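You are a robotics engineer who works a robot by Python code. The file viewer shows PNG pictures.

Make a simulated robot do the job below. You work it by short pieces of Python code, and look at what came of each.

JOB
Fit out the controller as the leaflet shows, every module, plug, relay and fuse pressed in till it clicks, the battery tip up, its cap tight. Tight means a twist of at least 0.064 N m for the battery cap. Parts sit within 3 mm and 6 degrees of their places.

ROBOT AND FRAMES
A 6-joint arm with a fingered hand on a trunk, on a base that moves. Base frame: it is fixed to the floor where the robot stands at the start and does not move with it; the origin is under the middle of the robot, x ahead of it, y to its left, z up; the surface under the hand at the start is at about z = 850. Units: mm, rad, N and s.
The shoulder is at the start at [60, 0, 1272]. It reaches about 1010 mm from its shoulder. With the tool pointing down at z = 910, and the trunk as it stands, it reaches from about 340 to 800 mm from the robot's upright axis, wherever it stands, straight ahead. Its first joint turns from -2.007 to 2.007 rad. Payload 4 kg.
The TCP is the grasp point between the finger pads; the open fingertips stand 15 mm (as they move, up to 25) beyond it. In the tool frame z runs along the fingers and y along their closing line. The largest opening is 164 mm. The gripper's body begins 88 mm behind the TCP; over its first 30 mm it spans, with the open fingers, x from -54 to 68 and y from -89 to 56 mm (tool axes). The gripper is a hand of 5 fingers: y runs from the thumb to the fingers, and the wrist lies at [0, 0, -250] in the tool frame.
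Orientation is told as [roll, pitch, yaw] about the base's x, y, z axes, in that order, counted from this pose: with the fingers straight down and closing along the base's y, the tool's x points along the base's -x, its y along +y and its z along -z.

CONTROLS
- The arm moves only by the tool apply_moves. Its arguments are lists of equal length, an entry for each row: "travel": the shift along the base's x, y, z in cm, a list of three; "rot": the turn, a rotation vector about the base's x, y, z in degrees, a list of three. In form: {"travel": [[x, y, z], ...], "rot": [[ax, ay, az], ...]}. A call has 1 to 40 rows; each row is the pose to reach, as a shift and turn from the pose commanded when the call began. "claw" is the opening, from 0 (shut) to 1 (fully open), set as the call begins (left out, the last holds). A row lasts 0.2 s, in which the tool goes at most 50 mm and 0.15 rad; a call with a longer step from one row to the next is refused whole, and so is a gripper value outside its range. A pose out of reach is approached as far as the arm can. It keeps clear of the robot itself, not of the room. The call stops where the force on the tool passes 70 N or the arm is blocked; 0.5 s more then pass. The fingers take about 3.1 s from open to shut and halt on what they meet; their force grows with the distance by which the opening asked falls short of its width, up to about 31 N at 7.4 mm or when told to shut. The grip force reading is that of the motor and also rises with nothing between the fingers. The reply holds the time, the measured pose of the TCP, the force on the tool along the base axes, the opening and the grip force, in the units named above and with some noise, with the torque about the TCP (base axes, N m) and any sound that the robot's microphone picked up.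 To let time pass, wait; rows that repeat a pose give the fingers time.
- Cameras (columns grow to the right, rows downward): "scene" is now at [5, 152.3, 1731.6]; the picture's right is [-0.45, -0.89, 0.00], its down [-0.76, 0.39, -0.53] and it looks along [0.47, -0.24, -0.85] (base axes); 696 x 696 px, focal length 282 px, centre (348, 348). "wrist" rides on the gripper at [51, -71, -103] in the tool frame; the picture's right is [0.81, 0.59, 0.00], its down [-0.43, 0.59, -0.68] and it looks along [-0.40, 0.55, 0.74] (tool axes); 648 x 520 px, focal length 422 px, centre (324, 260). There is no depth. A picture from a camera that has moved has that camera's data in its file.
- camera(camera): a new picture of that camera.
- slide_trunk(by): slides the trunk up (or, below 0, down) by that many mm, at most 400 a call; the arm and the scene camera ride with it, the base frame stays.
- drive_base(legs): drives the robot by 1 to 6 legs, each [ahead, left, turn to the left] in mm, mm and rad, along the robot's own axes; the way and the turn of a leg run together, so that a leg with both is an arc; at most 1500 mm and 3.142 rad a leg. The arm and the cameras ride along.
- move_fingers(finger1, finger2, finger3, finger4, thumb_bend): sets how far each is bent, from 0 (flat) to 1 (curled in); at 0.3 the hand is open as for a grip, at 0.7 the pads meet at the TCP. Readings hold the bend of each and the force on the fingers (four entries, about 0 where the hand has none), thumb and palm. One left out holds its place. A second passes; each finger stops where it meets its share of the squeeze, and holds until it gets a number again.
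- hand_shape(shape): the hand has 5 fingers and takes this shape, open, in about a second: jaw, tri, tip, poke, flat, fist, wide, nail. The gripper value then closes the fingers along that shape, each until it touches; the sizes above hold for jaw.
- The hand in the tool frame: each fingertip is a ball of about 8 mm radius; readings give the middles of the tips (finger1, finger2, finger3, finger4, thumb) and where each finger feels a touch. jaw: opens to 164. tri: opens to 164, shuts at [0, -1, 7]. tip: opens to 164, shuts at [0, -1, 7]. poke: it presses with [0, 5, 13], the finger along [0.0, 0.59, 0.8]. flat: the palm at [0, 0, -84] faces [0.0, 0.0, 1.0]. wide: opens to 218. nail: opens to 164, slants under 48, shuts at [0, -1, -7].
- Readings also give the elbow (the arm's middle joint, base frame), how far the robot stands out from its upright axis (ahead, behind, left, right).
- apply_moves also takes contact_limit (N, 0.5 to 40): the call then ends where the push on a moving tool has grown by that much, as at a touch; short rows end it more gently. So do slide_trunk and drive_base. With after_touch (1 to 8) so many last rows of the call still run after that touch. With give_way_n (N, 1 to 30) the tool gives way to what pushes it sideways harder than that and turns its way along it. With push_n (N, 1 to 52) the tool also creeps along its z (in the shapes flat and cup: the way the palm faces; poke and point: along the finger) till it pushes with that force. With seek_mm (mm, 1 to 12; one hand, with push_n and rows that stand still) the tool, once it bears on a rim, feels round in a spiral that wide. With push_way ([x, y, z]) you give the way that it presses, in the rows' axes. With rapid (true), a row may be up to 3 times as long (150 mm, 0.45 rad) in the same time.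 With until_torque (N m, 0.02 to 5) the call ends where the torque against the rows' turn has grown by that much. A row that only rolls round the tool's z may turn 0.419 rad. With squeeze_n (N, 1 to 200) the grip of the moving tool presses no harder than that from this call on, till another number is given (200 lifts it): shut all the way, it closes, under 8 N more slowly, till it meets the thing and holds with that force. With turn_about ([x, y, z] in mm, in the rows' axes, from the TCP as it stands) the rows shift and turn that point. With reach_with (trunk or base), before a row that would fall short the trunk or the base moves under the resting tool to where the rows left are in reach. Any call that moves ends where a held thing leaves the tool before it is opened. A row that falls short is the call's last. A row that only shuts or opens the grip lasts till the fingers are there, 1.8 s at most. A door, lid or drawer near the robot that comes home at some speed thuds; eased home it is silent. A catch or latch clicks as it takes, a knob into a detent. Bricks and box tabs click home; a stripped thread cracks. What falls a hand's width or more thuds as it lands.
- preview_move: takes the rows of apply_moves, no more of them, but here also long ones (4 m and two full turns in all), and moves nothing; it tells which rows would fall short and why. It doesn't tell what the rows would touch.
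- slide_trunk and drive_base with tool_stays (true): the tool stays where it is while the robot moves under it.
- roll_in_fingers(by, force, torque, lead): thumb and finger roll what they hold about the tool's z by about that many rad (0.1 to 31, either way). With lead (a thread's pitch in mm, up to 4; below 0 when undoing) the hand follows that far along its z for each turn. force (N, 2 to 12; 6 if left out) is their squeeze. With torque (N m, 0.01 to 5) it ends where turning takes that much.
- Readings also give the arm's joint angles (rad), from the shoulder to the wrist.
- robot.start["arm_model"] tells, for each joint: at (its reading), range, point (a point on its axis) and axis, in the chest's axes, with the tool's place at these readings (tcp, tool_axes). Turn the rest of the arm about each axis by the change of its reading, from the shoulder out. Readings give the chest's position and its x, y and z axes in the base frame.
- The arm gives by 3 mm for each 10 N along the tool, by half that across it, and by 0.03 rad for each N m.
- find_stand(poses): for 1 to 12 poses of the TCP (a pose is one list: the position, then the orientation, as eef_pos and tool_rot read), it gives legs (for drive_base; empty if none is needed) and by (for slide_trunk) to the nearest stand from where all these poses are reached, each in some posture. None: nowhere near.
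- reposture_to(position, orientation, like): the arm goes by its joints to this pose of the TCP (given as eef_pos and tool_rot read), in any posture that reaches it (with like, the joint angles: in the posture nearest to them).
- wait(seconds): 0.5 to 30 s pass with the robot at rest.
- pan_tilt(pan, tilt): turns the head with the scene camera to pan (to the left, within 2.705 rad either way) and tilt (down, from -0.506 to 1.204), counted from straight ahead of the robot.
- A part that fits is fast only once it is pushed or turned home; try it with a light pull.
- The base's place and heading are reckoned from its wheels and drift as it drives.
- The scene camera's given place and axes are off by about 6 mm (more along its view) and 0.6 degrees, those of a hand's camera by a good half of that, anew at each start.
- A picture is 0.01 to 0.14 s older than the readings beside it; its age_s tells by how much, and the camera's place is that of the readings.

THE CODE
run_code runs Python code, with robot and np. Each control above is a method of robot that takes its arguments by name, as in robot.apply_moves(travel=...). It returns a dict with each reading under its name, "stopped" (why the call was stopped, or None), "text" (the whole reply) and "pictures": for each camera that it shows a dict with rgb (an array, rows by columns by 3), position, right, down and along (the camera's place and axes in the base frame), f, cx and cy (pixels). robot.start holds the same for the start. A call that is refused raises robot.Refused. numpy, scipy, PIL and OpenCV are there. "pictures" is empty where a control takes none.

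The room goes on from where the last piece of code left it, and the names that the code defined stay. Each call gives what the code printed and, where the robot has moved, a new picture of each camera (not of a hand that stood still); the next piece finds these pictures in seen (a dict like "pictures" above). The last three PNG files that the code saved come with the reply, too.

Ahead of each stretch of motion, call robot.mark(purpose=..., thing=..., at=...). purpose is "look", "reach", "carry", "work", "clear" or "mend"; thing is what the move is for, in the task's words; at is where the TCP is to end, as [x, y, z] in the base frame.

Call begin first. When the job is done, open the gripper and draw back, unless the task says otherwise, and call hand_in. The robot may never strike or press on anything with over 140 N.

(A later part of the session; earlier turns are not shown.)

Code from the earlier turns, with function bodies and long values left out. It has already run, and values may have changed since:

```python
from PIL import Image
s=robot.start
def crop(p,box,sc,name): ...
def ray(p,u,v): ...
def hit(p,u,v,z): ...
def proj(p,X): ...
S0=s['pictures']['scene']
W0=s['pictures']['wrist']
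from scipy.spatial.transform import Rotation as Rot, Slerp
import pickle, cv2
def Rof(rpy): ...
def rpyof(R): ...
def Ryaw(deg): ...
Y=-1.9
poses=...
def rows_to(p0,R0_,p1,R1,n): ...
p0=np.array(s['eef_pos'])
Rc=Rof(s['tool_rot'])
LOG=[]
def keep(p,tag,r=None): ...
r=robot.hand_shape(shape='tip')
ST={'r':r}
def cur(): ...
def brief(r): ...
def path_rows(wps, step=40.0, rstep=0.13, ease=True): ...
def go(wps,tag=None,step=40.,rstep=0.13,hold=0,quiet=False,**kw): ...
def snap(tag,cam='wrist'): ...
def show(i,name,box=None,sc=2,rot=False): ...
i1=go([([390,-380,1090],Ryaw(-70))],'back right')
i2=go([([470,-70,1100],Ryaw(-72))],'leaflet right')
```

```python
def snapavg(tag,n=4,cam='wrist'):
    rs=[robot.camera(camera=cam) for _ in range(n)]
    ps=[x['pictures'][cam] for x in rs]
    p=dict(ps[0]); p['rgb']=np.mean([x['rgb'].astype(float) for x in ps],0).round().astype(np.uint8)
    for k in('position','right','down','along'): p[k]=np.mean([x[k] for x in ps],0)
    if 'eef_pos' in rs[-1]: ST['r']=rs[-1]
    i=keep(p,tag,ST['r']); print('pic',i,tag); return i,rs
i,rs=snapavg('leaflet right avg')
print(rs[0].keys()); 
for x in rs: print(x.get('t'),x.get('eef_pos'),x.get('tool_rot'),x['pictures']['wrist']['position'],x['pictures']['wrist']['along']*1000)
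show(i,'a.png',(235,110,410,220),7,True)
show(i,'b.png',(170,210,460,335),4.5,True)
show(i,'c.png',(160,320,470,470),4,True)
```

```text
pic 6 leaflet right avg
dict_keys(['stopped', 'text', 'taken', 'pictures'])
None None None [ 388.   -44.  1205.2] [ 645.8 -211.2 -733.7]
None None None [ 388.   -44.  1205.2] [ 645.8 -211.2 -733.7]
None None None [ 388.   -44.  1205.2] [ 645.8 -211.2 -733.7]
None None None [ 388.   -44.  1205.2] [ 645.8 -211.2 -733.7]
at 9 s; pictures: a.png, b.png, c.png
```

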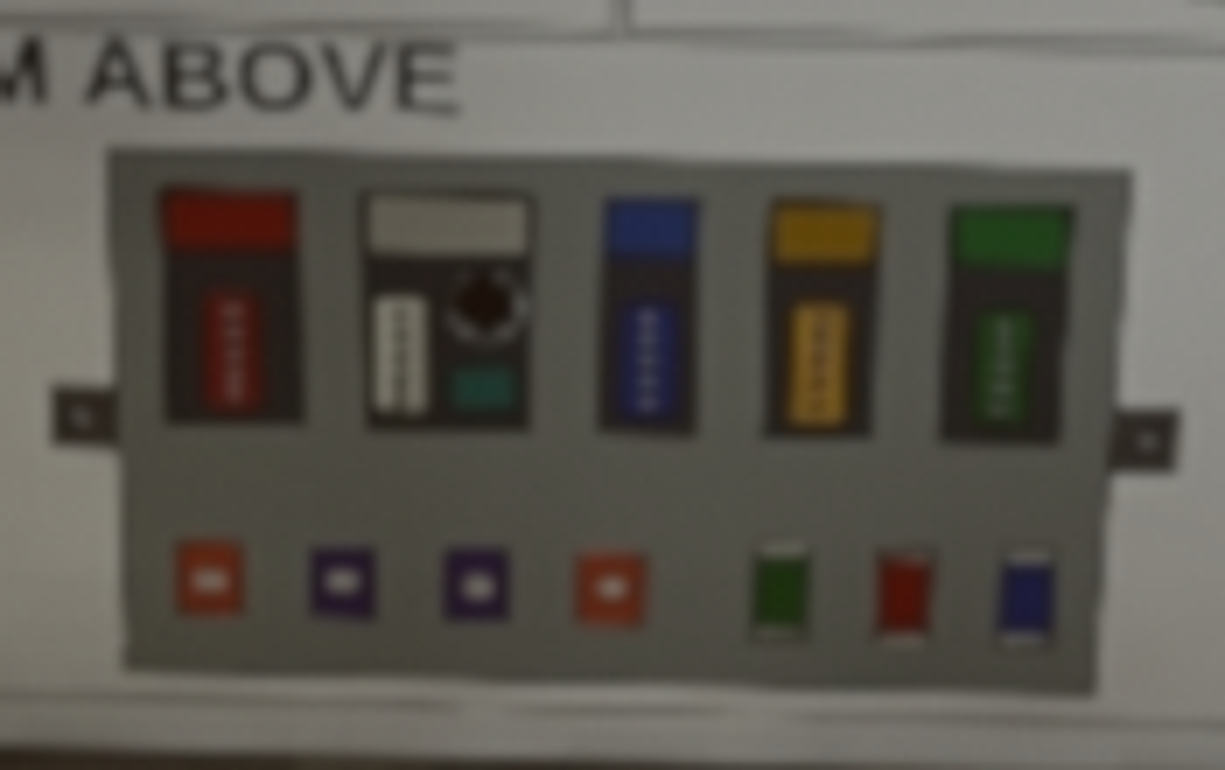

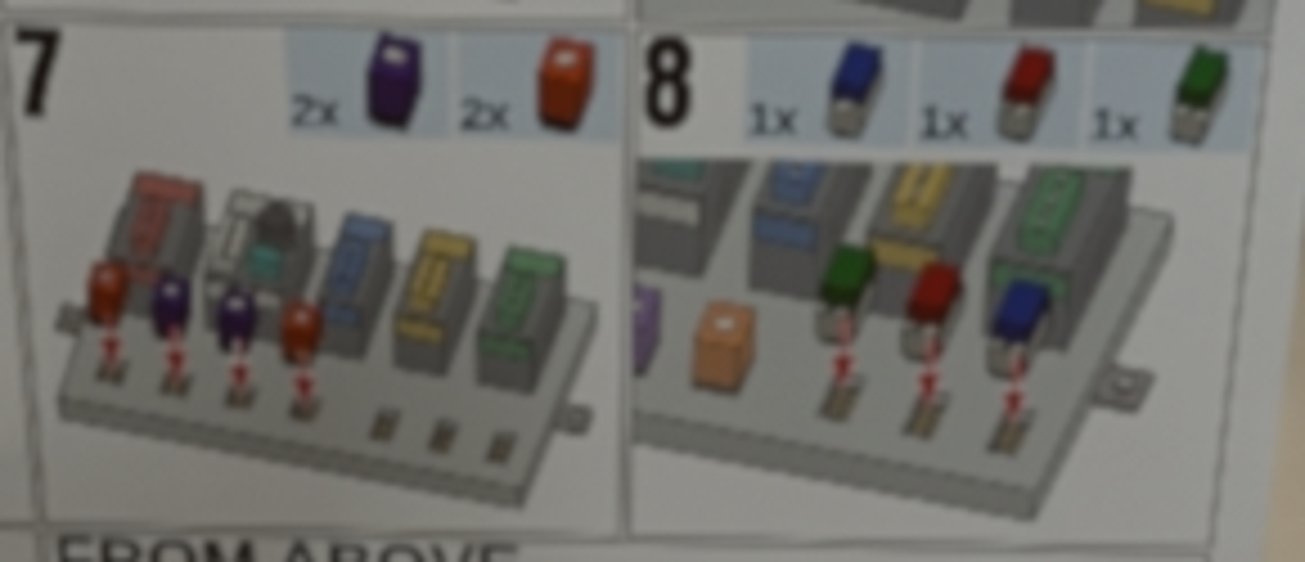

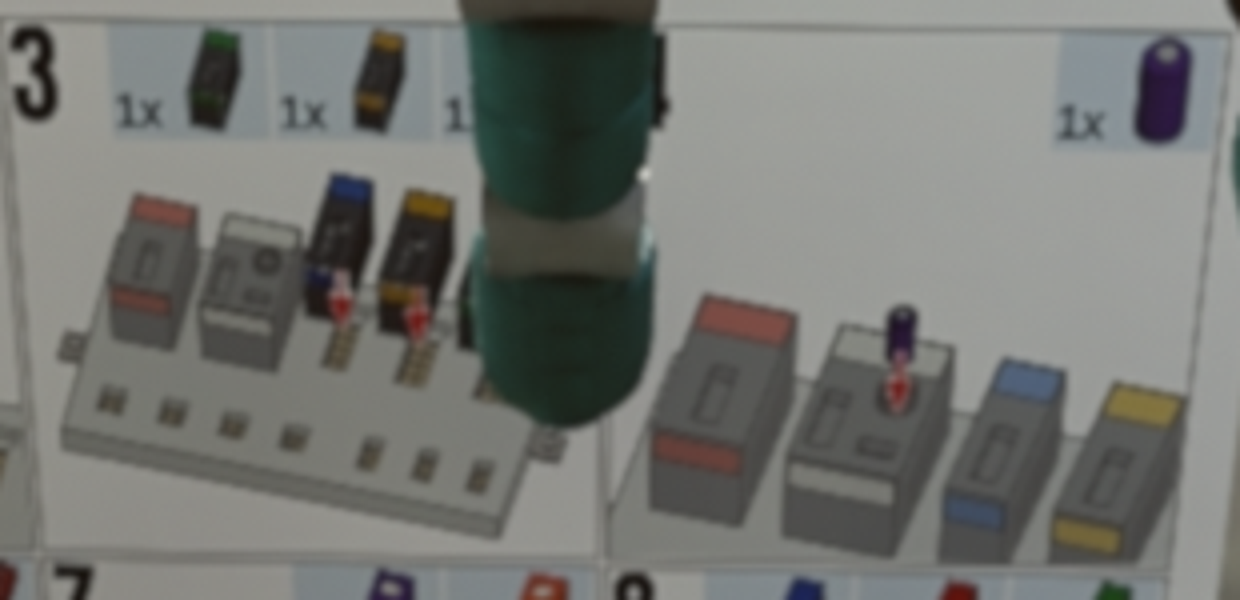

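```python
robot.mark(purpose='look',thing='leaflet',at=[500,140,1080])
i3=go([([510,135,1080],Ryaw(-72))],'leaflet left')
i3,_=snapavg('leaflet left avg')
show(i3,'a.png',rot=True)
show(i3,'b.png',(200,200,540,460),3.5,True)
```

```text
t: 10.6 | eef_pos: [509.1, 135.0, 1080.6] | tool_rot: [-0.001, -0.004, -1.259] | contact_force: [-0.5, 1.0, -0.4] | ft_torque: [-0.01, 0.05, -0.03] | grip_width: 163.6 | grasp_force: 0.0 | bend: [0.0, 0.3, 0.3, 0.0, 0.3] | finger forces: [0.1, 0.0, 0.1, 0.0, 0.0, 0.1] | fingertips: [[112.4, -36.8, -10.9], [53.1, 73.0, 6.8], [-52.5, 73.0, 6.8], [-112.8, -37.0, -10.5], [0.4, -90.1, 6.6]] | joints allow a turn about the tool's z of: [2.967, -2.967]
pic 7 leaflet left
pic 8 leaflet left avg
at 11 s; pictures: scene, wrist, a.png, b.png
```

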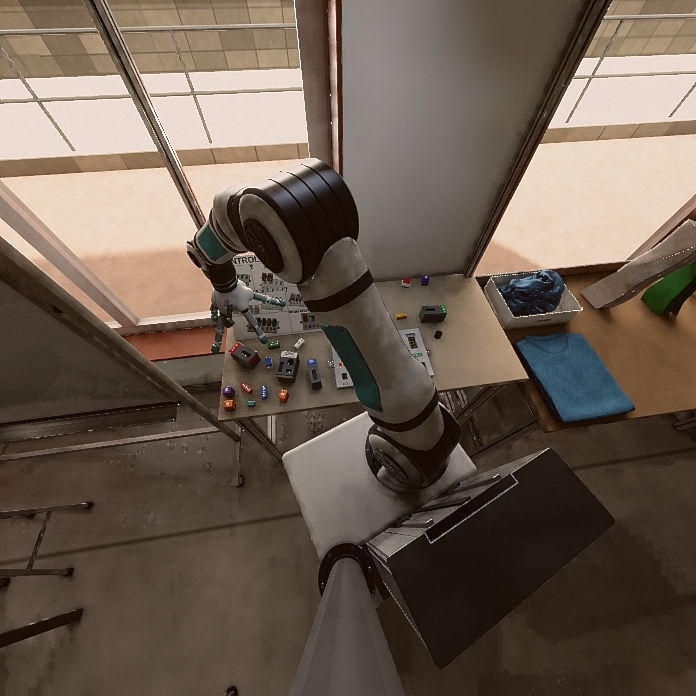

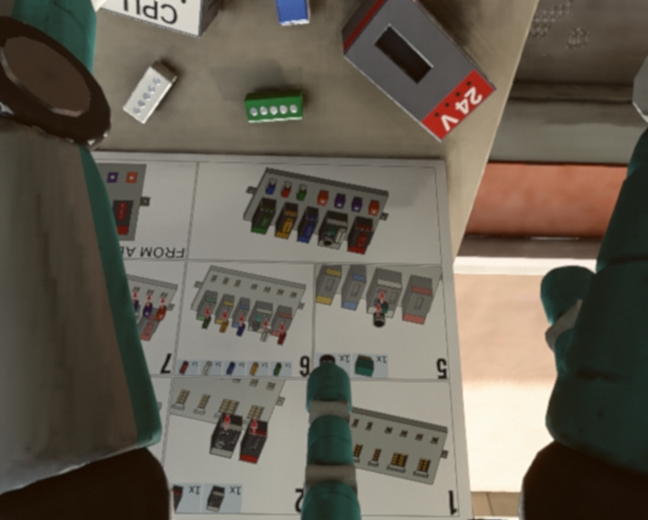

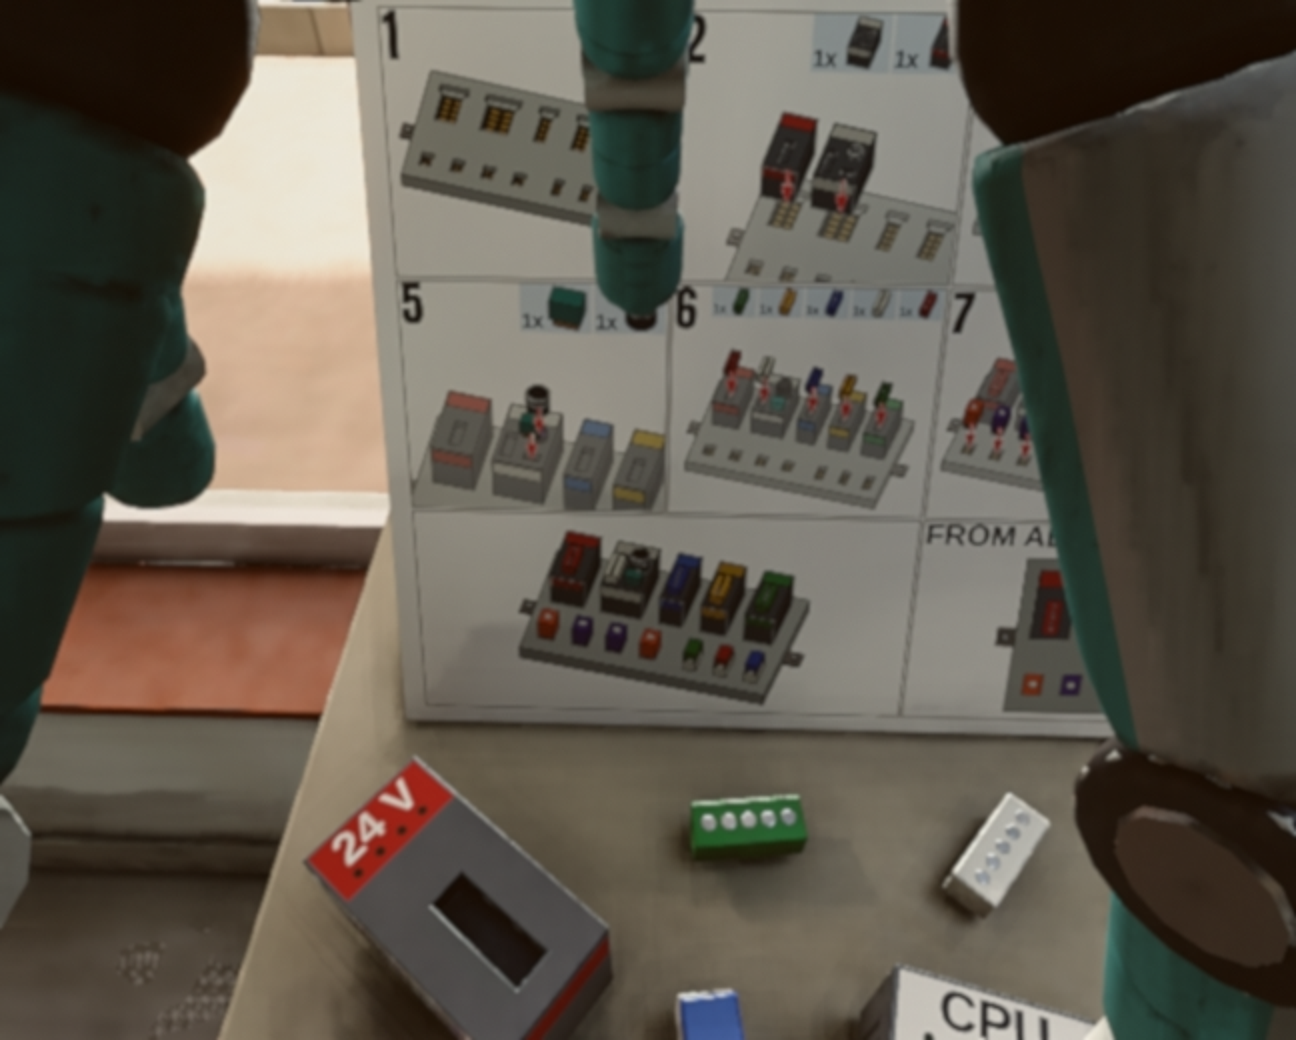

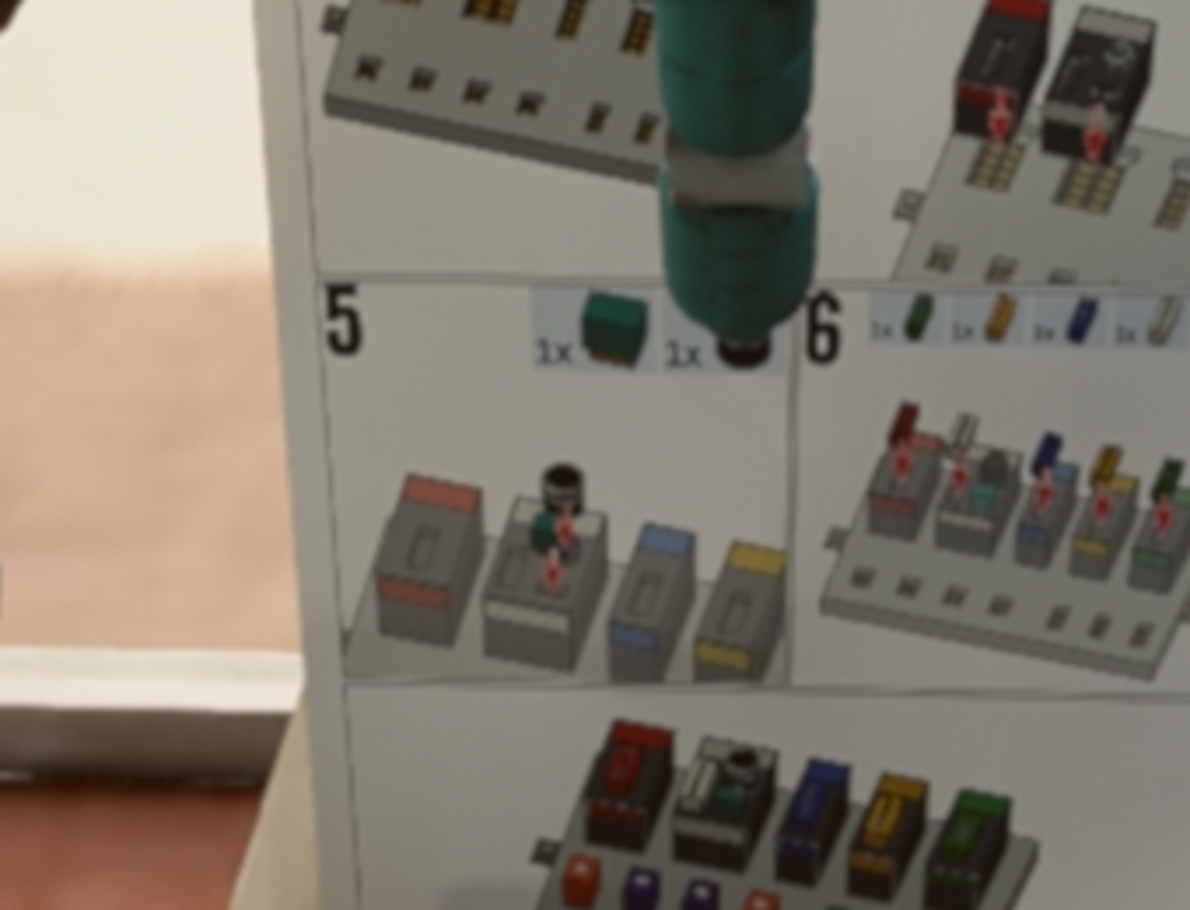

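```python
from PIL import ImageDraw
from scipy.optimize import least_squares
TH=np.radians(-19.3)
EF=np.array([np.cos(TH),np.sin(TH),0]); ER=np.array([np.sin(TH),-np.cos(TH),0])  # table forward, table right
def T2B(a,f,z): return ER*a+EF*f+np.array([0,0,z])
def B2T(P): P=np.asarray(P,float); return np.stack([P@ER,P@EF,P[...,2]],-1)
CAL=np.zeros(8)  # dpos(3, cam axes), drot(3), df, k1
def camof(i,cal=None,dp=None):
    p=LOG[i]; cal=CAL if cal is None else cal
    Rm=np.stack([p['right'],p['down'],p['along']],1).astype(float)
    U,_,Vt=np.linalg.svd(Rm);Rm=U@Vt
    pos=np.array(p['position'],float)
    if p['cx']!=324: return pos,Rm,p['f'],p['cx'],p['cy'],0.
    d=p.get('dp',np.zeros(6)) if dp is None else dp
    pos=pos+Rm@cal[:3]+d[:3]
    Rm=Rot.from_rotvec(d[3:]).as_matrix()@Rm@Rot.from_rotvec(cal[3:6]).as_matrix()
    return pos,Rm,p['f']*(1+cal[6]),p['cx'],p['cy'],cal[7]
def prj(i,X,cal=None,dp=None):
    # continuous pixel coordinates (pixel centres at +0.5)
    pos,Rm,f,cx,cy,k=camof(i,cal,dp)
    c=(np.asarray(X,float)-pos)@Rm; x=c[...,:2]/c[...,2:3]
    x=x*(1+k*(x**2).sum(-1,keepdims=True))
    return x*f+np.array([cx,cy])
def rayi(i,u,v):
    pos,Rm,f,cx,cy,k=camof(i)
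    xd=np.array([(u-cx)/f,(v-cy)/f]);x=xd.copy()
    for _ in range(8): x=xd/(1+k*(x@x))
    d=Rm@np.array([x[0],x[1],1]); return pos,d/np.linalg.norm(d)
def hiti(i,u,v,z):
    o,d=rayi(i,u,v); return o+d*(z-o[2])/d[2]
def tri(obs):
    A=np.zeros((3,3));b=np.zeros(3)
    for i,u,v in obs:
        o,d=rayi(i,u,v);M=np.eye(3)-np.outer(d,d);A+=M;b+=M@o
    X=np.linalg.solve(A,b); return X,[np.round(prj(i,X)-[u,v],1) for i,u,v in obs]
def ortho(i,a0,a1,f0,f1,z,sc=4,gain=1.):
    aa=a0+(np.arange(int((a1-a0)*sc))+.5)/sc; ff=f1-(np.arange(int((f1-f0)*sc))+.5)/sc
    A,F=np.meshgrid(aa,ff); X=A[...,None]*ER+F[...,None]*EF+np.array([0,0,z])
    uv=(prj(i,X)-.5).astype(np.float32)
    im=cv2.remap(LOG[i]['rgb'],uv[...,0],uv[...,1],cv2.INTER_CUBIC)
    if gain!=1: im=(255*(im/255.)**(1/gain)).astype(np.uint8)
    return im
def orthog(i,a0,a1,f0,f1,z,sc=4,g=10,gain=1.,polys=()):
    im=Image.fromarray(ortho(i,a0,a1,f0,f1,z,sc,gain)).convert('RGBA'); ov=Image.new('RGBA',im.size,(0,0,0,0));d=ImageDraw.Draw(ov)
    if g:
      for a in range(int(np.ceil(a0/g))*g,int(a1)+1,g):
        x=(a-a0)*sc; d.line([x,0,x,im.height],fill=(0,255,255,50)); 
        if sc*g>=28 or a%(2*g)==0: d.text((x+2,2),str(a),fill=(255,255,0,255))
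      for f in range(int(np.ceil(f0/g))*g,int(f1)+1,g):
        y=(f1-f)*sc; d.line([0,y,im.width,y],fill=(0,255,255,50)); d.text((2,y+1),str(f),fill=(255,255,0,255))
    for P in polys:
        P=np.asarray(P); pts=[((a-a0)*sc,(f1-f)*sc) for a,f in P[:,:2]]; d.line(pts+[pts[0]],fill=(255,0,255,200))
    return Image.alpha_composite(im,ov).convert('RGB')
def hcat(ims,name,v=False):
    if v:
        o=Image.new('RGB',(max(i.width for i in ims),sum(i.height+4 for i in ims)));y=0
        for i in ims:o.paste(i,(0,y));y+=i.height+4
    else:
        o=Image.new('RGB',(sum(i.width+4 for i in ims),max(i.height for i in ims)));x=0
        for i in ims:o.paste(i,(x,0));x+=i.width+4
    if name:o.save(name)
    return o
def zoom(i,box,sc,gain=1.,g=10,lines=()):
    a=LOG[i]['rgb']
    if gain!=1: a=(255*(a/255.)**(1/gain)).astype(np.uint8)
    im=Image.fromarray(a).crop(box); im=im.resize((int(im.width*sc),int(im.height*sc)),Image.BICUBIC);d=ImageDraw.Draw(im)
    if g:
      for u in range(int(np.ceil(box[0]/g))*g,box[2],g):
        d.line([(u-box[0])*sc,0,(u-box[0])*sc,6],fill=(255,255,0));d.text(((u-box[0])*sc+2,6),str(u),fill=(255,255,0))
      for v in range(int(np.ceil(box[1]/g))*g,box[3],g):
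        d.line([0,(v-box[1])*sc,6,(v-box[1])*sc],fill=(255,255,0));d.text((8,(v-box[1])*sc-4),str(v),fill=(255,255,0))
    for L in lines:
        d.line([((u-box[0])*sc,(v-box[1])*sc) for u,v in L],fill=(255,0,255))
    return im
for k,p in enumerate(LOG): print(k,p['tag'])
# a few common points
print('plate BL',tri([(3,331,340),(1,363,292),(6,324*2-755/2,520-933/2)]))
print('plate BR',tri([(3,207,78),(4,648-807/2,520-1016/2)]))
print('OUT corner',tri([(3,193,275),(1,216,196),(4,648-406/2,520-716/2)]))
print('24V corner',tri([(3,381,473),(8,440,141)]))
print('bat',tri([(3,219,206),(1,247,115),(4,648-509/2,520-866/2)]))
print('leaf BR',tri([(3,274,306),(1,303,257),(6,192,108.5),(4,648-126/2,520-838/2)]))
orthog(3,0,380,240,500,866,3.4).save('a.png')
orthog(1,0,380,240,500,866,3.4).save('b.png')
```

```text
0 s_start
1 w_start
2 s1
3 w1
4 back right
5 leaflet right
6 leaflet right avg
7 leaflet left
8 leaflet left avg
plate BL (array([ 469.1, -112.4,  872.9]), [array([-0.3, -0.4]), array([-0.9,  1. ]), array([-0.3, -2.3])])
plate BR (array([ 358.4, -427.5,  869.5]), [array([ 1. , -0.1]), array([-0.3,  1.1])])
OUT corner (array([ 484.7, -313.7,  910.7]), [array([ 1.8, -1.1]), array([-0.5,  2.3]), array([-2.1,  0.8])])
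24V corner (array([582. , 194.9, 914.2]), [array([ 0.9, -0.6]), array([-0.2,  2.7])])
bat (array([ 434.6, -339.3,  870. ]), [array([ 1.6, -0.6]), array([-1.1,  2.1]), array([-1.7,  0. ])])
leaf BR (array([ 491.9, -193. ,  864.2]), [array([1.9, 1.4]), array([-0.8, -3.4]), array([-0.1, -0.2]), array([1. , 3.1])])
at 11 s; pictures: a.png, b.png
```

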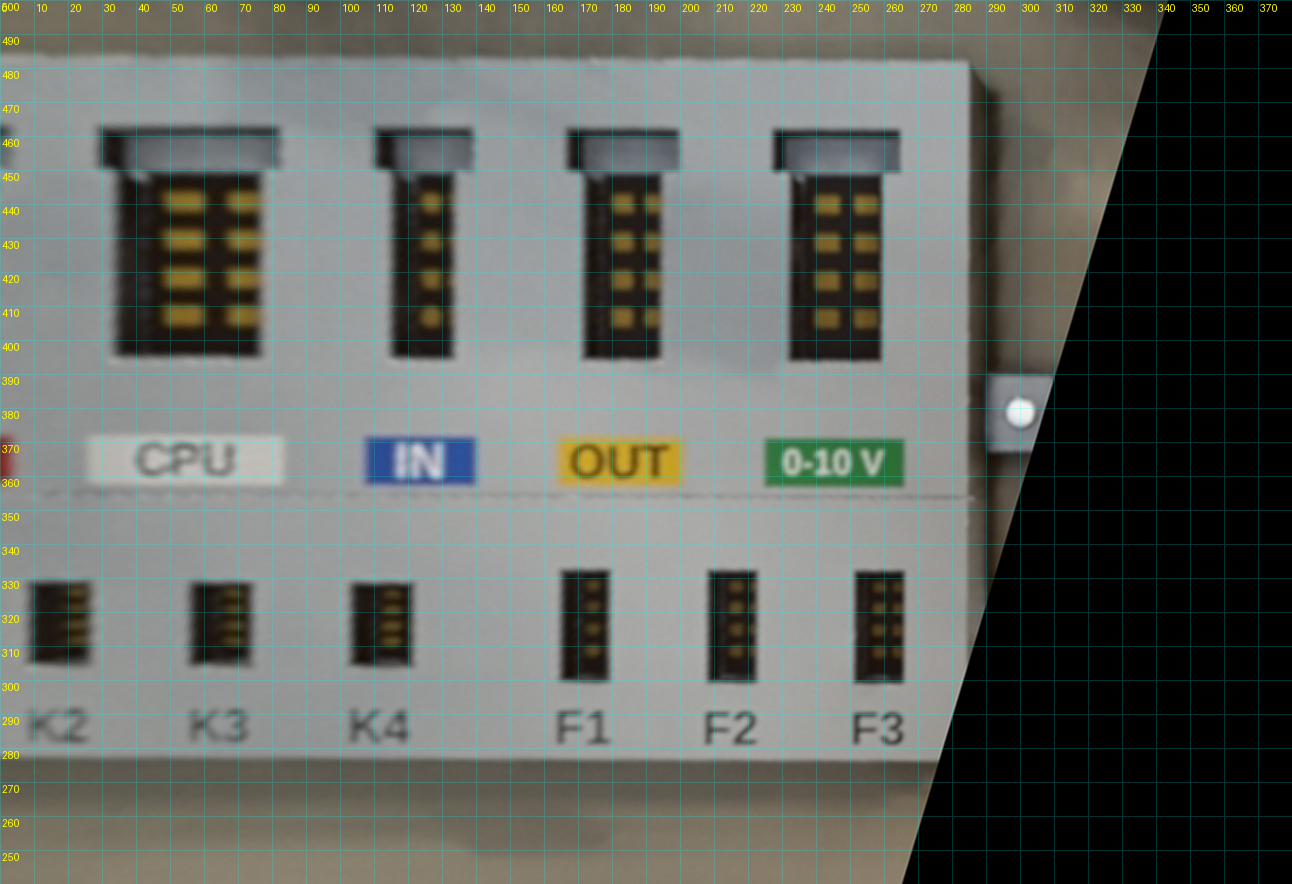

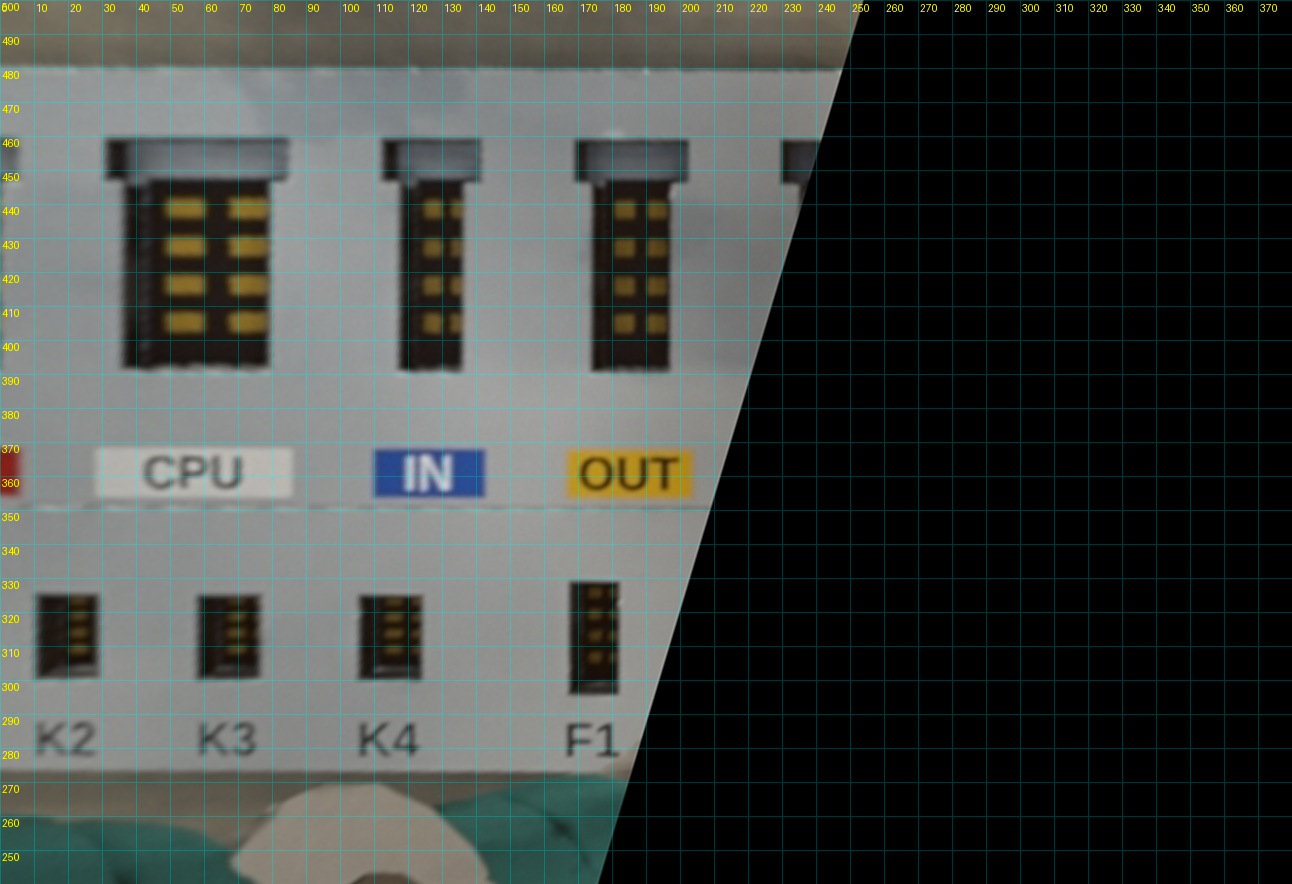

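```python
iS=keep(seen['scene'],'s2',ST['r'])
hcat([orthog(8,-420,-100,380,560,911,4)],'a.png')
orthog(2,-480,520,200,760,865,1.3,g=50).save('b.png')
orthog(iS,-480,520,200,760,865,1.3,g=50).save('c.png')
for u,v in [(440,141),(495,89),(343,55),(410,-3)]: print(hiti(8,u,v,911),B2T(hiti(8,u,v,911)))
```

```text
[581.9 195.6 911. ] [-377.   484.5  911. ]
[556.6 233.7 911. ] [-404.6  448.1  911. ]
[507.  147.3 911. ] [-306.6  429.9  911. ]
[489.5 191.3 911. ] [-342.3  398.7  911. ]
at 11 s; pictures: a.png, b.png, c.png
```

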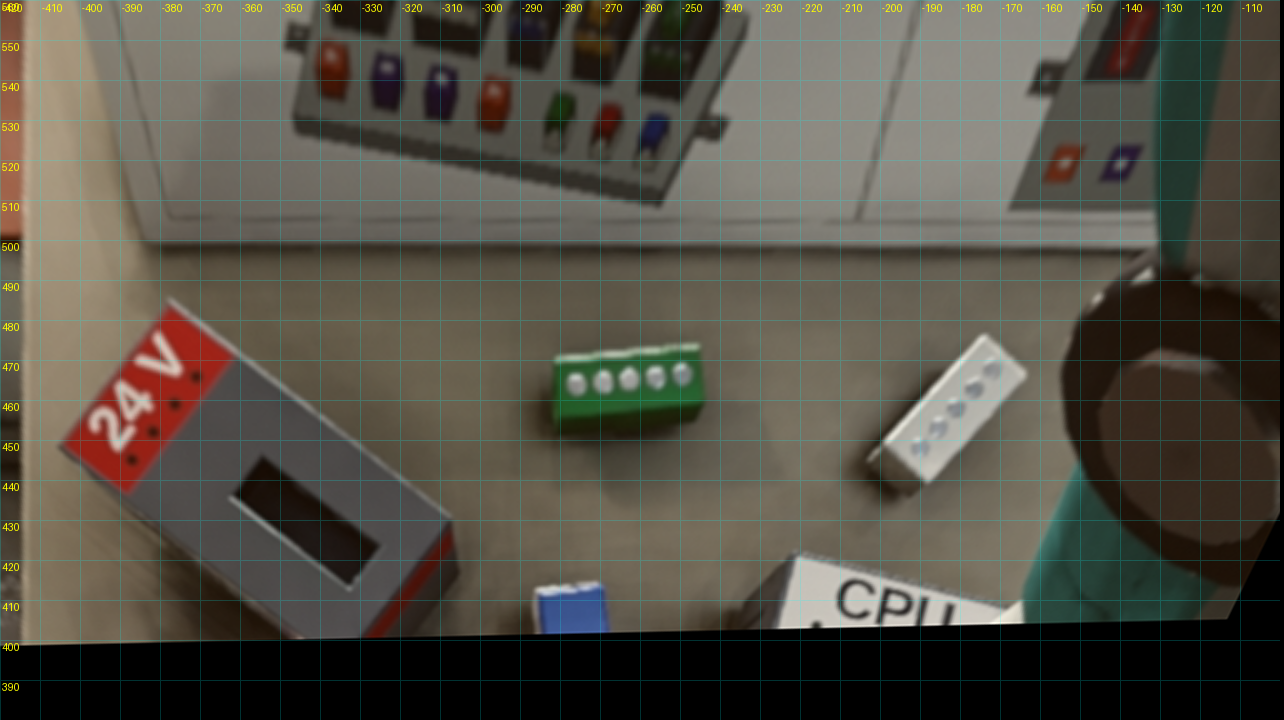

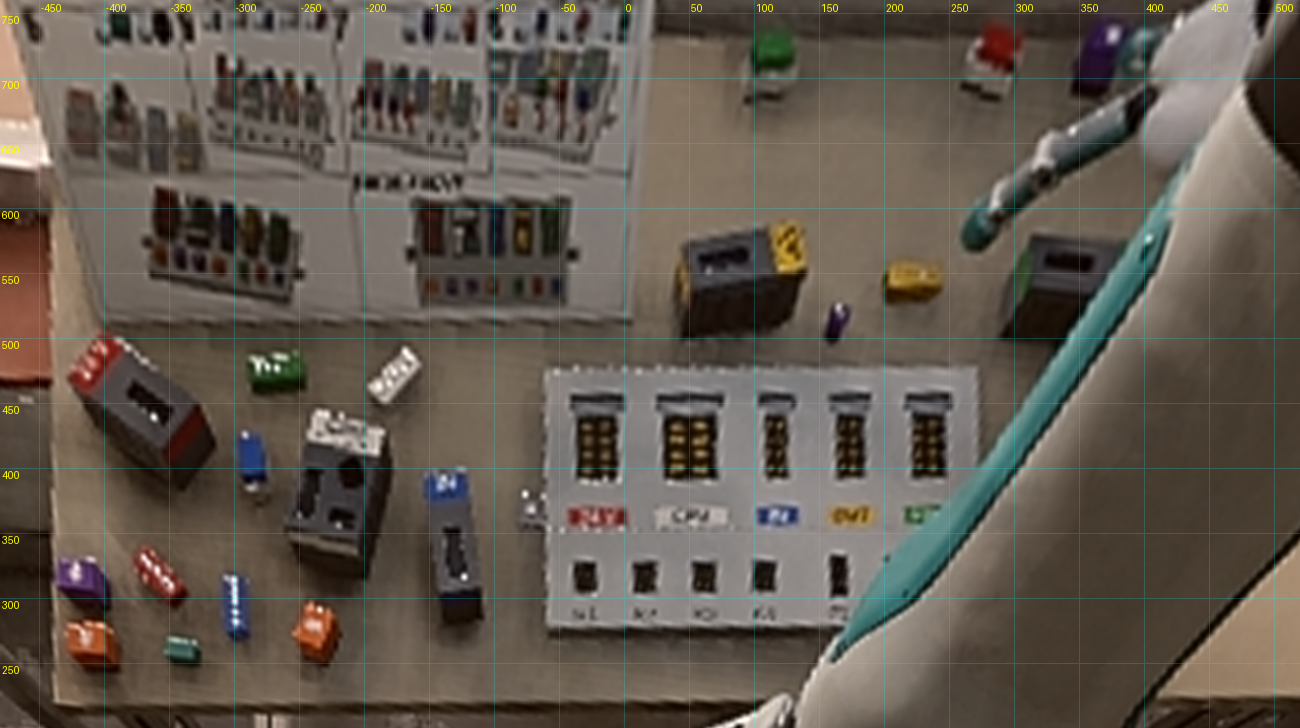

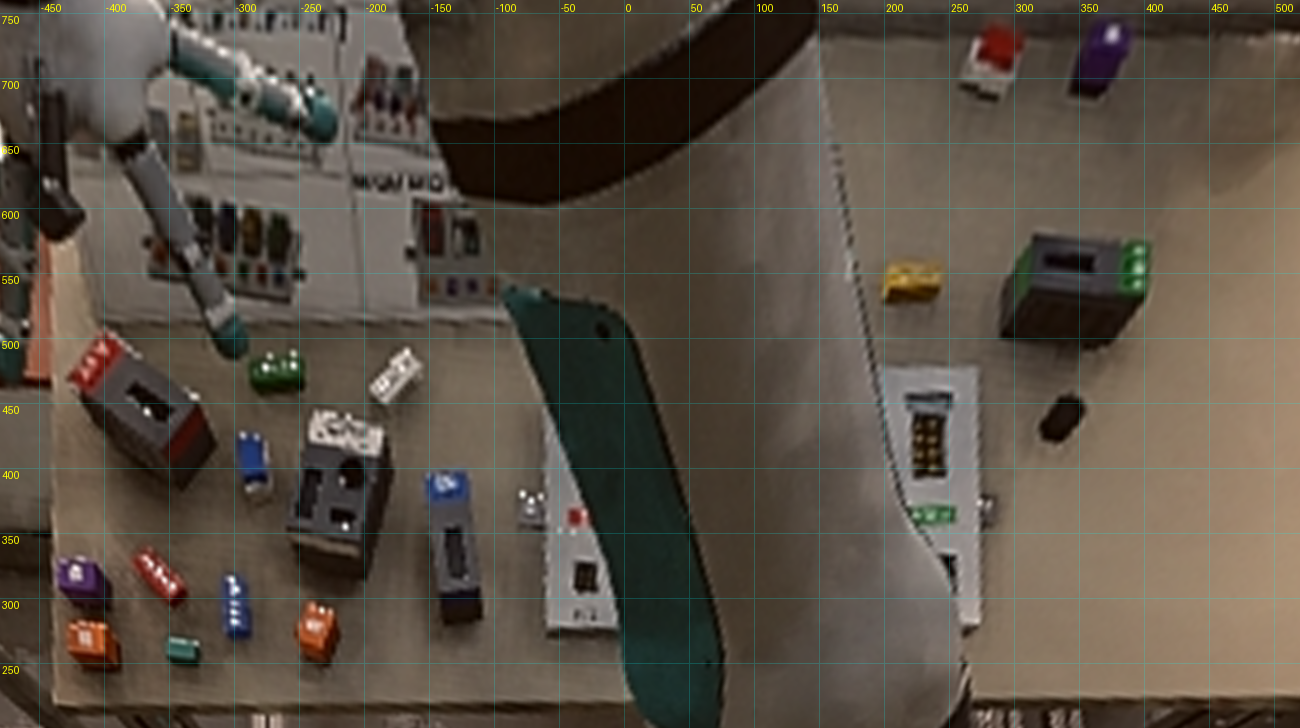

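```python
THd=np.degrees(TH)
def RT(deg): return Ryaw(THd+deg)   # 0: closing across the table's forward direction, thumb on the right
robot.mark(purpose='reach',thing='24 V module',at=list(T2B(-355.5,440,908)))
i4=go([(T2B(-352,425,1030),RT(5))],'24V in1',claw=0.5)
i5=go([(T2B(-355.5,440,965),RT(52))],'24V in2',hold=1)
show(i4,'a.png');show(i5,'b.png')
```

```text
t: 12.8 | eef_pos: [516.4, 191.2, 1028.4] | tool_rot: [0.002, 0.008, -0.246] | contact_force: [-0.1, 1.0, -0.1] | ft_torque: [0.01, -0.01, 0.02] | grip_width: 79.8 | grasp_force: 0.0 | bend: [0.0, 0.51, 0.51, 0.0, 0.5] | finger forces: [0.1, 0.0, 0.1, 0.0, 0.0, 0.0] | fingertips: [[110.5, -36.2, -10.1], [27.8, 38.0, 7.5], [-27.9, 37.9, 7.2], [-111.3, -36.8, -10.2], [0.4, -48.7, 6.4]] | joints allow a turn about the tool's z of: [3.84, -2.094]
pic 10 24V in1
t: 15.0 | eef_pos: [535.0, 190.7, 965.6] | tool_rot: [-0.001, 0.004, 0.566] | contact_force: [0.6, 0.5, 0.1] | ft_torque: [0.0, -0.02, 0.01] | grip_width: 80.8 | grasp_force: 0.1 | bend: [0.0, 0.5, 0.5, 0.0, 0.5] | finger forces: [0.1, 0.0, 0.0, 0.0, 0.0, 0.0] | fingertips: [[111.6, -35.9, -8.8], [28.9, 38.3, 6.9], [-29.3, 38.9, 7.3], [-110.8, -35.3, -9.0], [0.4, -48.7, 6.4]] | joints allow a turn about the tool's z of: [4.712, -1.222]
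pic 11 24V in2
at 15 s; pictures: scene, wrist, a.png, b.png
```

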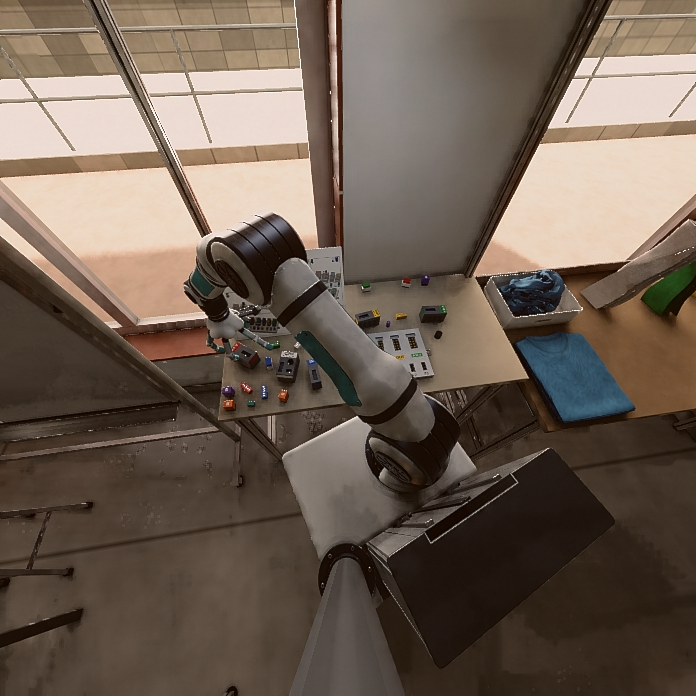

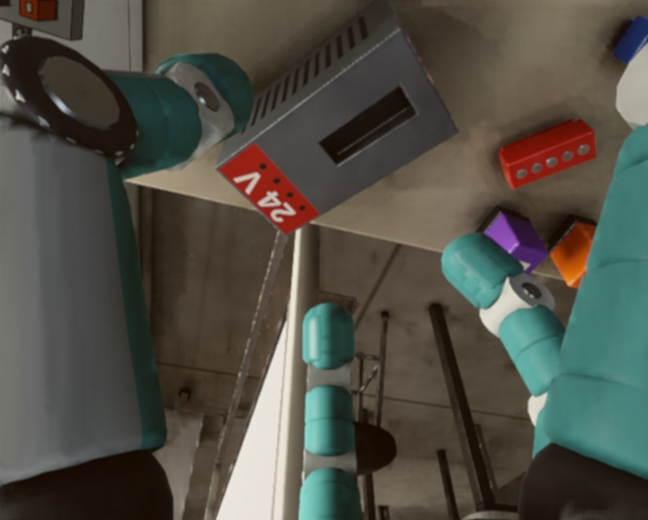

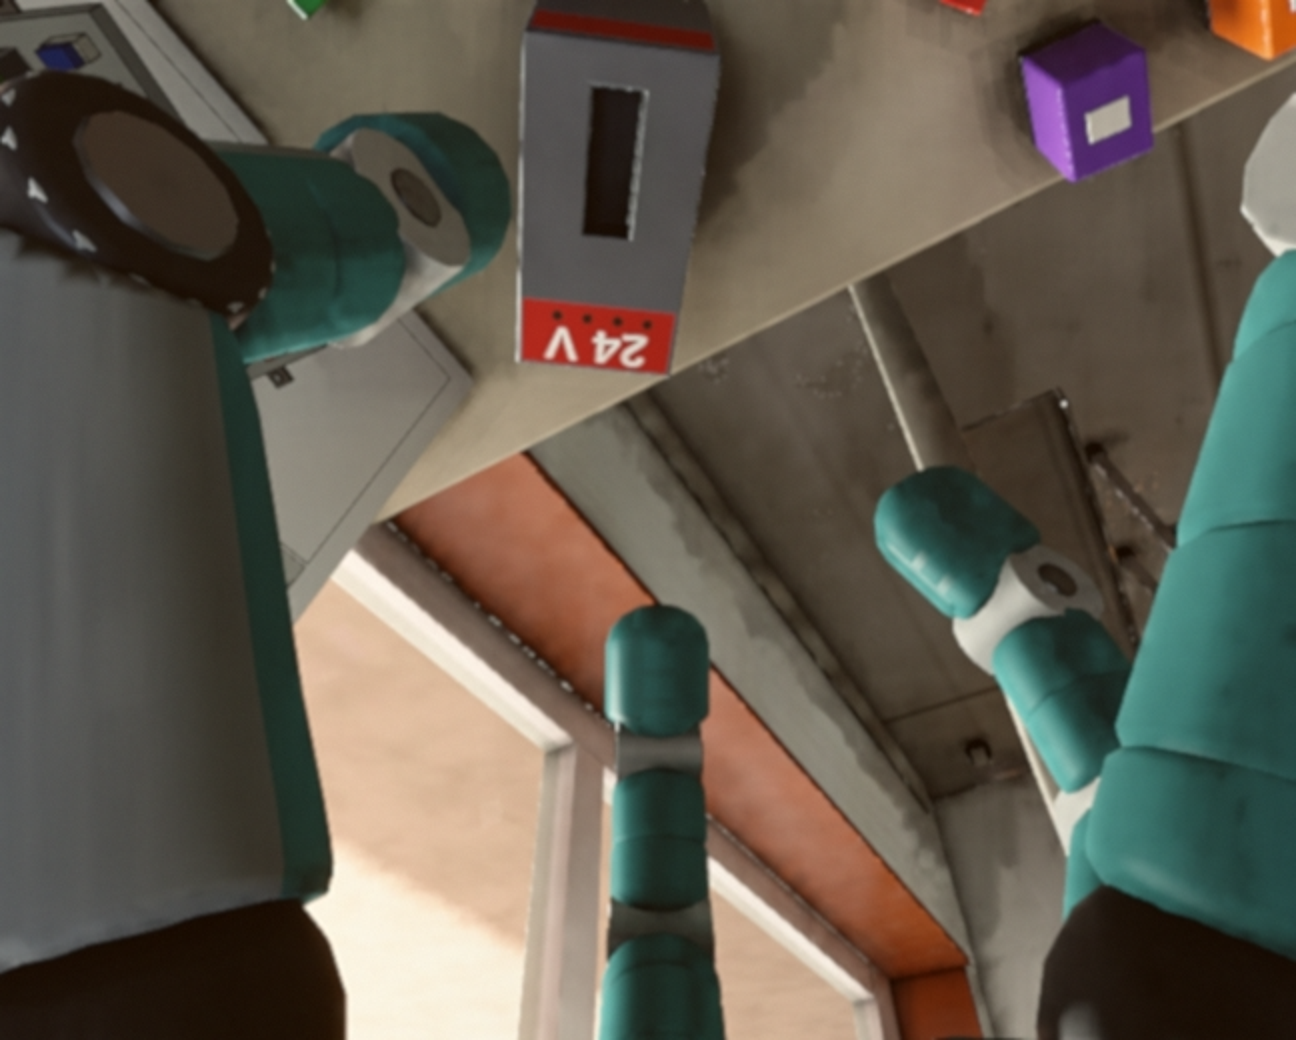

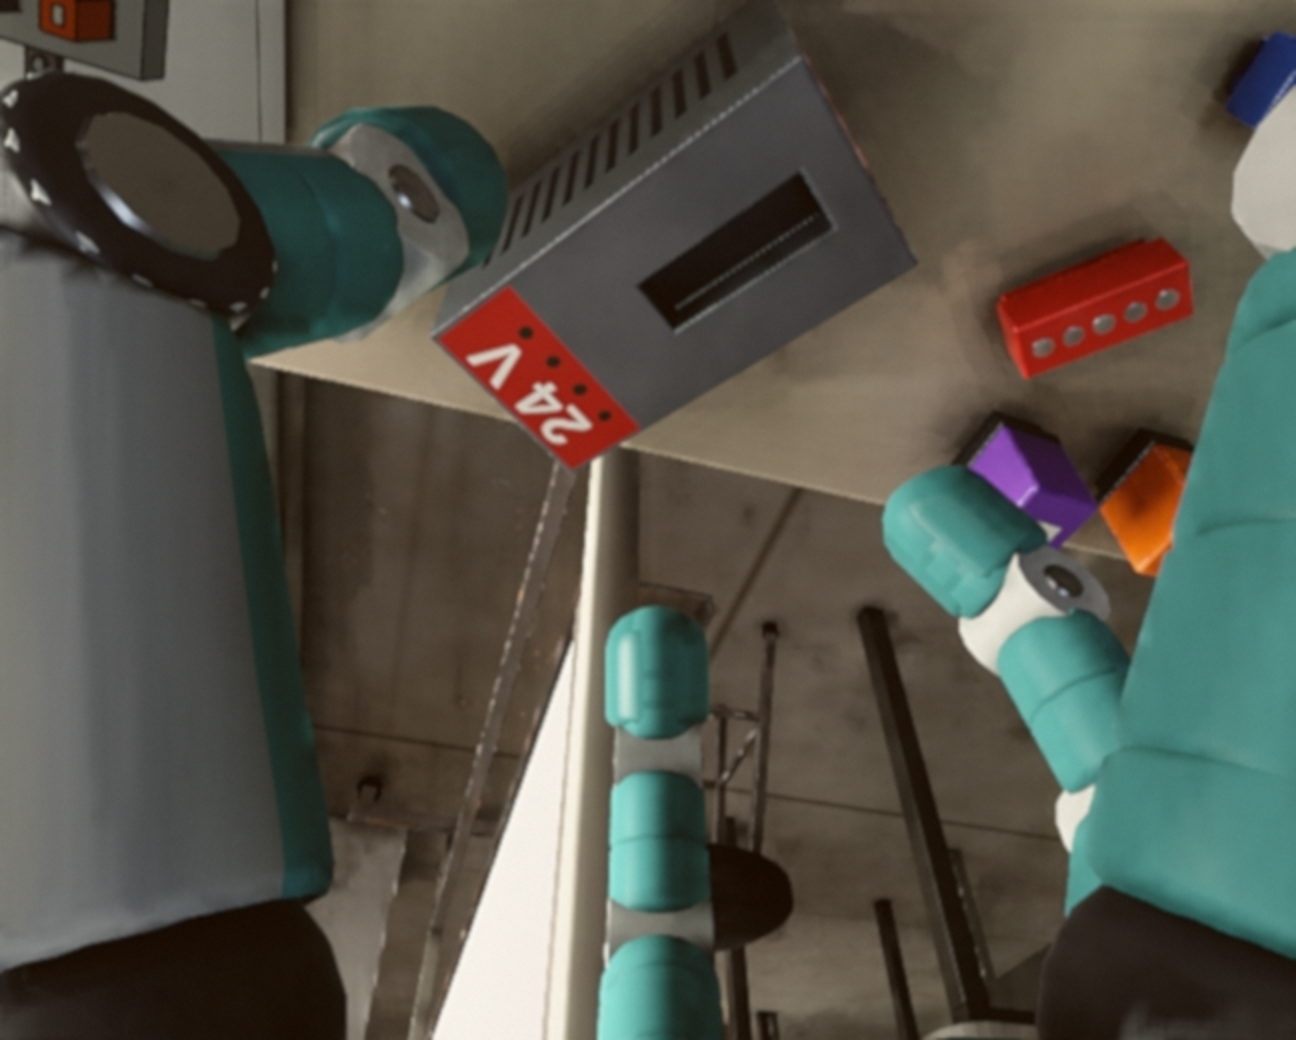

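```python
from scipy.sparse import lil_matrix
OBS={}  # name -> {pic:(u,v,sig)}
def add(n,i,u,v,mode='2',sig=0.7):
    if mode=='2':u,v=u/2,v/2
    if mode=='r2':u,v=648-u/2,520-v/2
    OBS.setdefault(n,{})[i]=(u,v,sig)
names=['BR','BL','lFR','lFL','d1','d2','d3','d4','sFR','sFL','sBL','sBR','FR','FL']
p10=[(520,361),(669,373),(523,298),(675,314),(557,315),(587,318),(618,321),(647,324),(592,86),(648,90),(634,239),(583,235),(526,29),(720,55)]
p11=[(433,337),(574,470),(511,286),(638,428),(526,332),(553,361),(580,389),(604,415),(803,168),(836,228),(676,334),(638,286),(803,57),(917,261)]
p8=[(416,757),(305,861),(453,791),(350,901),(422,811),(402,830),(381,852),(359,873),(547,951),(520,987),(429,907),(463,873),(610,930),None]
for n,a,b,c in zip(names,p10,p11,p8):
    sg=0.35 if n[0]=='d' else 0.8
    add('24'+n,10,*a,sig=sg);add('24'+n,11,*b,sig=sg)
    if c: add('24'+n,8,*c,'r2',sig=sg)
add('leafBL',10,472,377);add('leafBL',8,408,721,'r2');add('leafBL',1,755,860)
add('leafBR',6,912,823,'r2');add('leafBR',4,126,838,'r2');add('leafBR',1,607,513)
add('plateBL',6,755,933,'r2');add('plateBL',1,726,586);add('plateBL',3,331,340,'1')
add('plateBR',4,807,1016,'r2');add('plateBR',3,207,78,'1')
add('OUTc',4,406,716,'r2');add('OUTc',1,432,392);add('OUTc',3,193,275,'1')
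add('bat',4,509,866,'r2');add('bat',1,493,231);add('bat',3,219,206,'1')
for k,(a,b) in enumerate(zip([(149,915),(170,913),(191,911),(212,910),(233,909)],[(709,822),(729,820),(749,819),(769,817),(788,816)])):
    add('g%d'%k,6,*a,'r2');add('g%d'%k,8,*b,'r2')
for k,(a,b) in enumerate(zip([(320,48),(332,70),(344,93),(355,115),(366,137)],[(712,802),(693,801),(674,801),(655,800),(636,799)])):
    add('y%d'%k,1,*a);add('y%d'%k,4,*b,'r2')
PTS={}
PRI=dict(zc={})
def BA(verbose=True,extra=None):
    global CAL
    ns=[n for n in OBS if len(OBS[n])>=2]; pics=sorted({i for n in ns for i in OBS[n]})
    X0=np.array([tri([(i,u,v) for i,(u,v,_) in OBS[n].items()])[0] for n in ns])
    idx={i:([k for k,n in enumerate(ns) if i in OBS[n]]) for i in pics}
    uv={i:np.array([OBS[ns[k]][i] for k in idx[i]]) for i in pics}
    sc_cal=np.array([3,3,3,.005,.005,.005,.003,.002]); 
    def sp(i):
        if i==1: return np.array([2.5,2.5,.4,.002,.002,.004])
        return np.array([.35,.35,.35,.002,.002,.002])*LOG[i].get('sg',1)
    SP=np.array([sp(i) for i in pics])
    def unpack(x): return x[:8]*sc_cal,x[8:8+6*len(pics)].reshape(-1,6)*SP,x[8+6*len(pics):].reshape(-1,3)
    def res(x):
        cal,dps,X=unpack(x); out=[x[:8+6*len(pics)]]
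        for j,i in enumerate(pics):
            e=((prj(i,X[idx[i]],cal,dps[j])-uv[i][:,:2])/uv[i][:,2:3]).ravel()
            out.append(np.sign(e)*np.sqrt(2*4*(np.sqrt(1+e*e/4)-1)))
        if extra: out.append(extra(cal,dict(zip(ns,X))))
        return np.concatenate(out)
    x0=np.concatenate([CAL/sc_cal,np.concatenate([LOG[i].get('dp',np.zeros(6)) for i in pics])/SP.ravel(),X0.ravel()])
    so=least_squares(res,x0,method='lm',max_nfev=30*len(x0))
    cal,dps,X=unpack(so.x);CAL=cal
    for j,i in enumerate(pics): LOG[i]['dp']=dps[j]
    PTS.update(dict(zip(ns,X)))
    C=np.linalg.pinv(so.jac.T@so.jac)
    if verbose:
        print('cal',np.round(cal[:3],2).tolist(),np.round(cal[3:]*1000,1).tolist(),'sd',np.round(np.sqrt(np.diag(C))[:8]*sc_cal*np.array([1,1,1,1e3,1e3,1e3,1e3,1e3]),2).tolist(),'cost',so.cost,len(so.fun)-len(x0))
        for j,i in enumerate(pics):
            e=prj(i,X[idx[i]])-uv[i][:,:2]; print(i,len(e),'rms %.2f'%np.sqrt((e**2).mean()),dps[j][:3],dps[j][3:]*1000)
BA()
for n in PTS: print(n,B2T(PTS[n]))
```

```text
cal [-2.89, 3.61, 3.0] [11.4, 3.3, 0.6, 3.4, -1.1] sd [1.01, 2.19, 2.33, 3.47, 3.17, 2.27, 2.75, 1.96] cost 42.237210649687114 66
1 10 rms 0.81 [ 1.6 -0.1 -0.1] [-2.8  1.4  3.2]
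3 4 rms 0.39 [-0.1 -0.  -0.1] [-0.3  1.1 -0.8]
4 9 rms 0.33 [ 0.1 -0.   0.1] [ 0.8 -2.2  0.4]
6 7 rms 0.26 [-0.3  0.  -0.1] [0.4 3.5 0.1]
8 19 rms 0.53 [0.1 0.  0.1] [-0.3 -1.9 -1.2]
10 15 rms 0.46 [ 0.2 -0.2  0.1] [-0.1 -2.2  0.7]
11 14 rms 0.36 [-0.1  0.1 -0. ] [0.2 0.9 0.4]
24BR [-374.   485.1  914.5]
24BL [-401.4  449.5  913.4]
24lFR [-357.8  471.7  916.1]
24lFL [-384.7  438.1  914.2]
24d1 [-368.   466.9  913.9]
24d2 [-373.1  460.2  914.2]
24d3 [-378.4  453.1  914.1]
24d4 [-383.6  446.5  914. ]
24sFR [-322.   425.1  914.6]
24sFL [-329.7  414.9  915.4]
24sBL [-360.1  436.9  913.6]
24sBR [-351.7  447.4  914.2]
24FR [-304.9  431.8  913.5]
24FL [-332.5  396.2  913.1]
leafBL [-398.6  533.   852.5]
leafBR [ 21.1 528.2 862.6]
plateBL [-47.  481.3 870.1]
plateBR [285.5 480.6 871.8]
OUTc [135.9 563.2 908.5]
bat [176.5 524.7 867.8]
g0 [-271.7  481.7  874.2]
g1 [-264.2  482.6  874.2]
g2 [-256.7  483.4  873.9]
g3 [-249.1  484.2  873.8]
g4 [-241.9  485.   873. ]
y0 [253.3 559.6 857.6]
y1 [245.5 559.7 856.7]
y2 [237.6 558.9 858. ]
y3 [229.8 558.5 858.7]
y4 [222.  557.6 860.8]
at 15 s; pictures: none, as the robot has not moved
```

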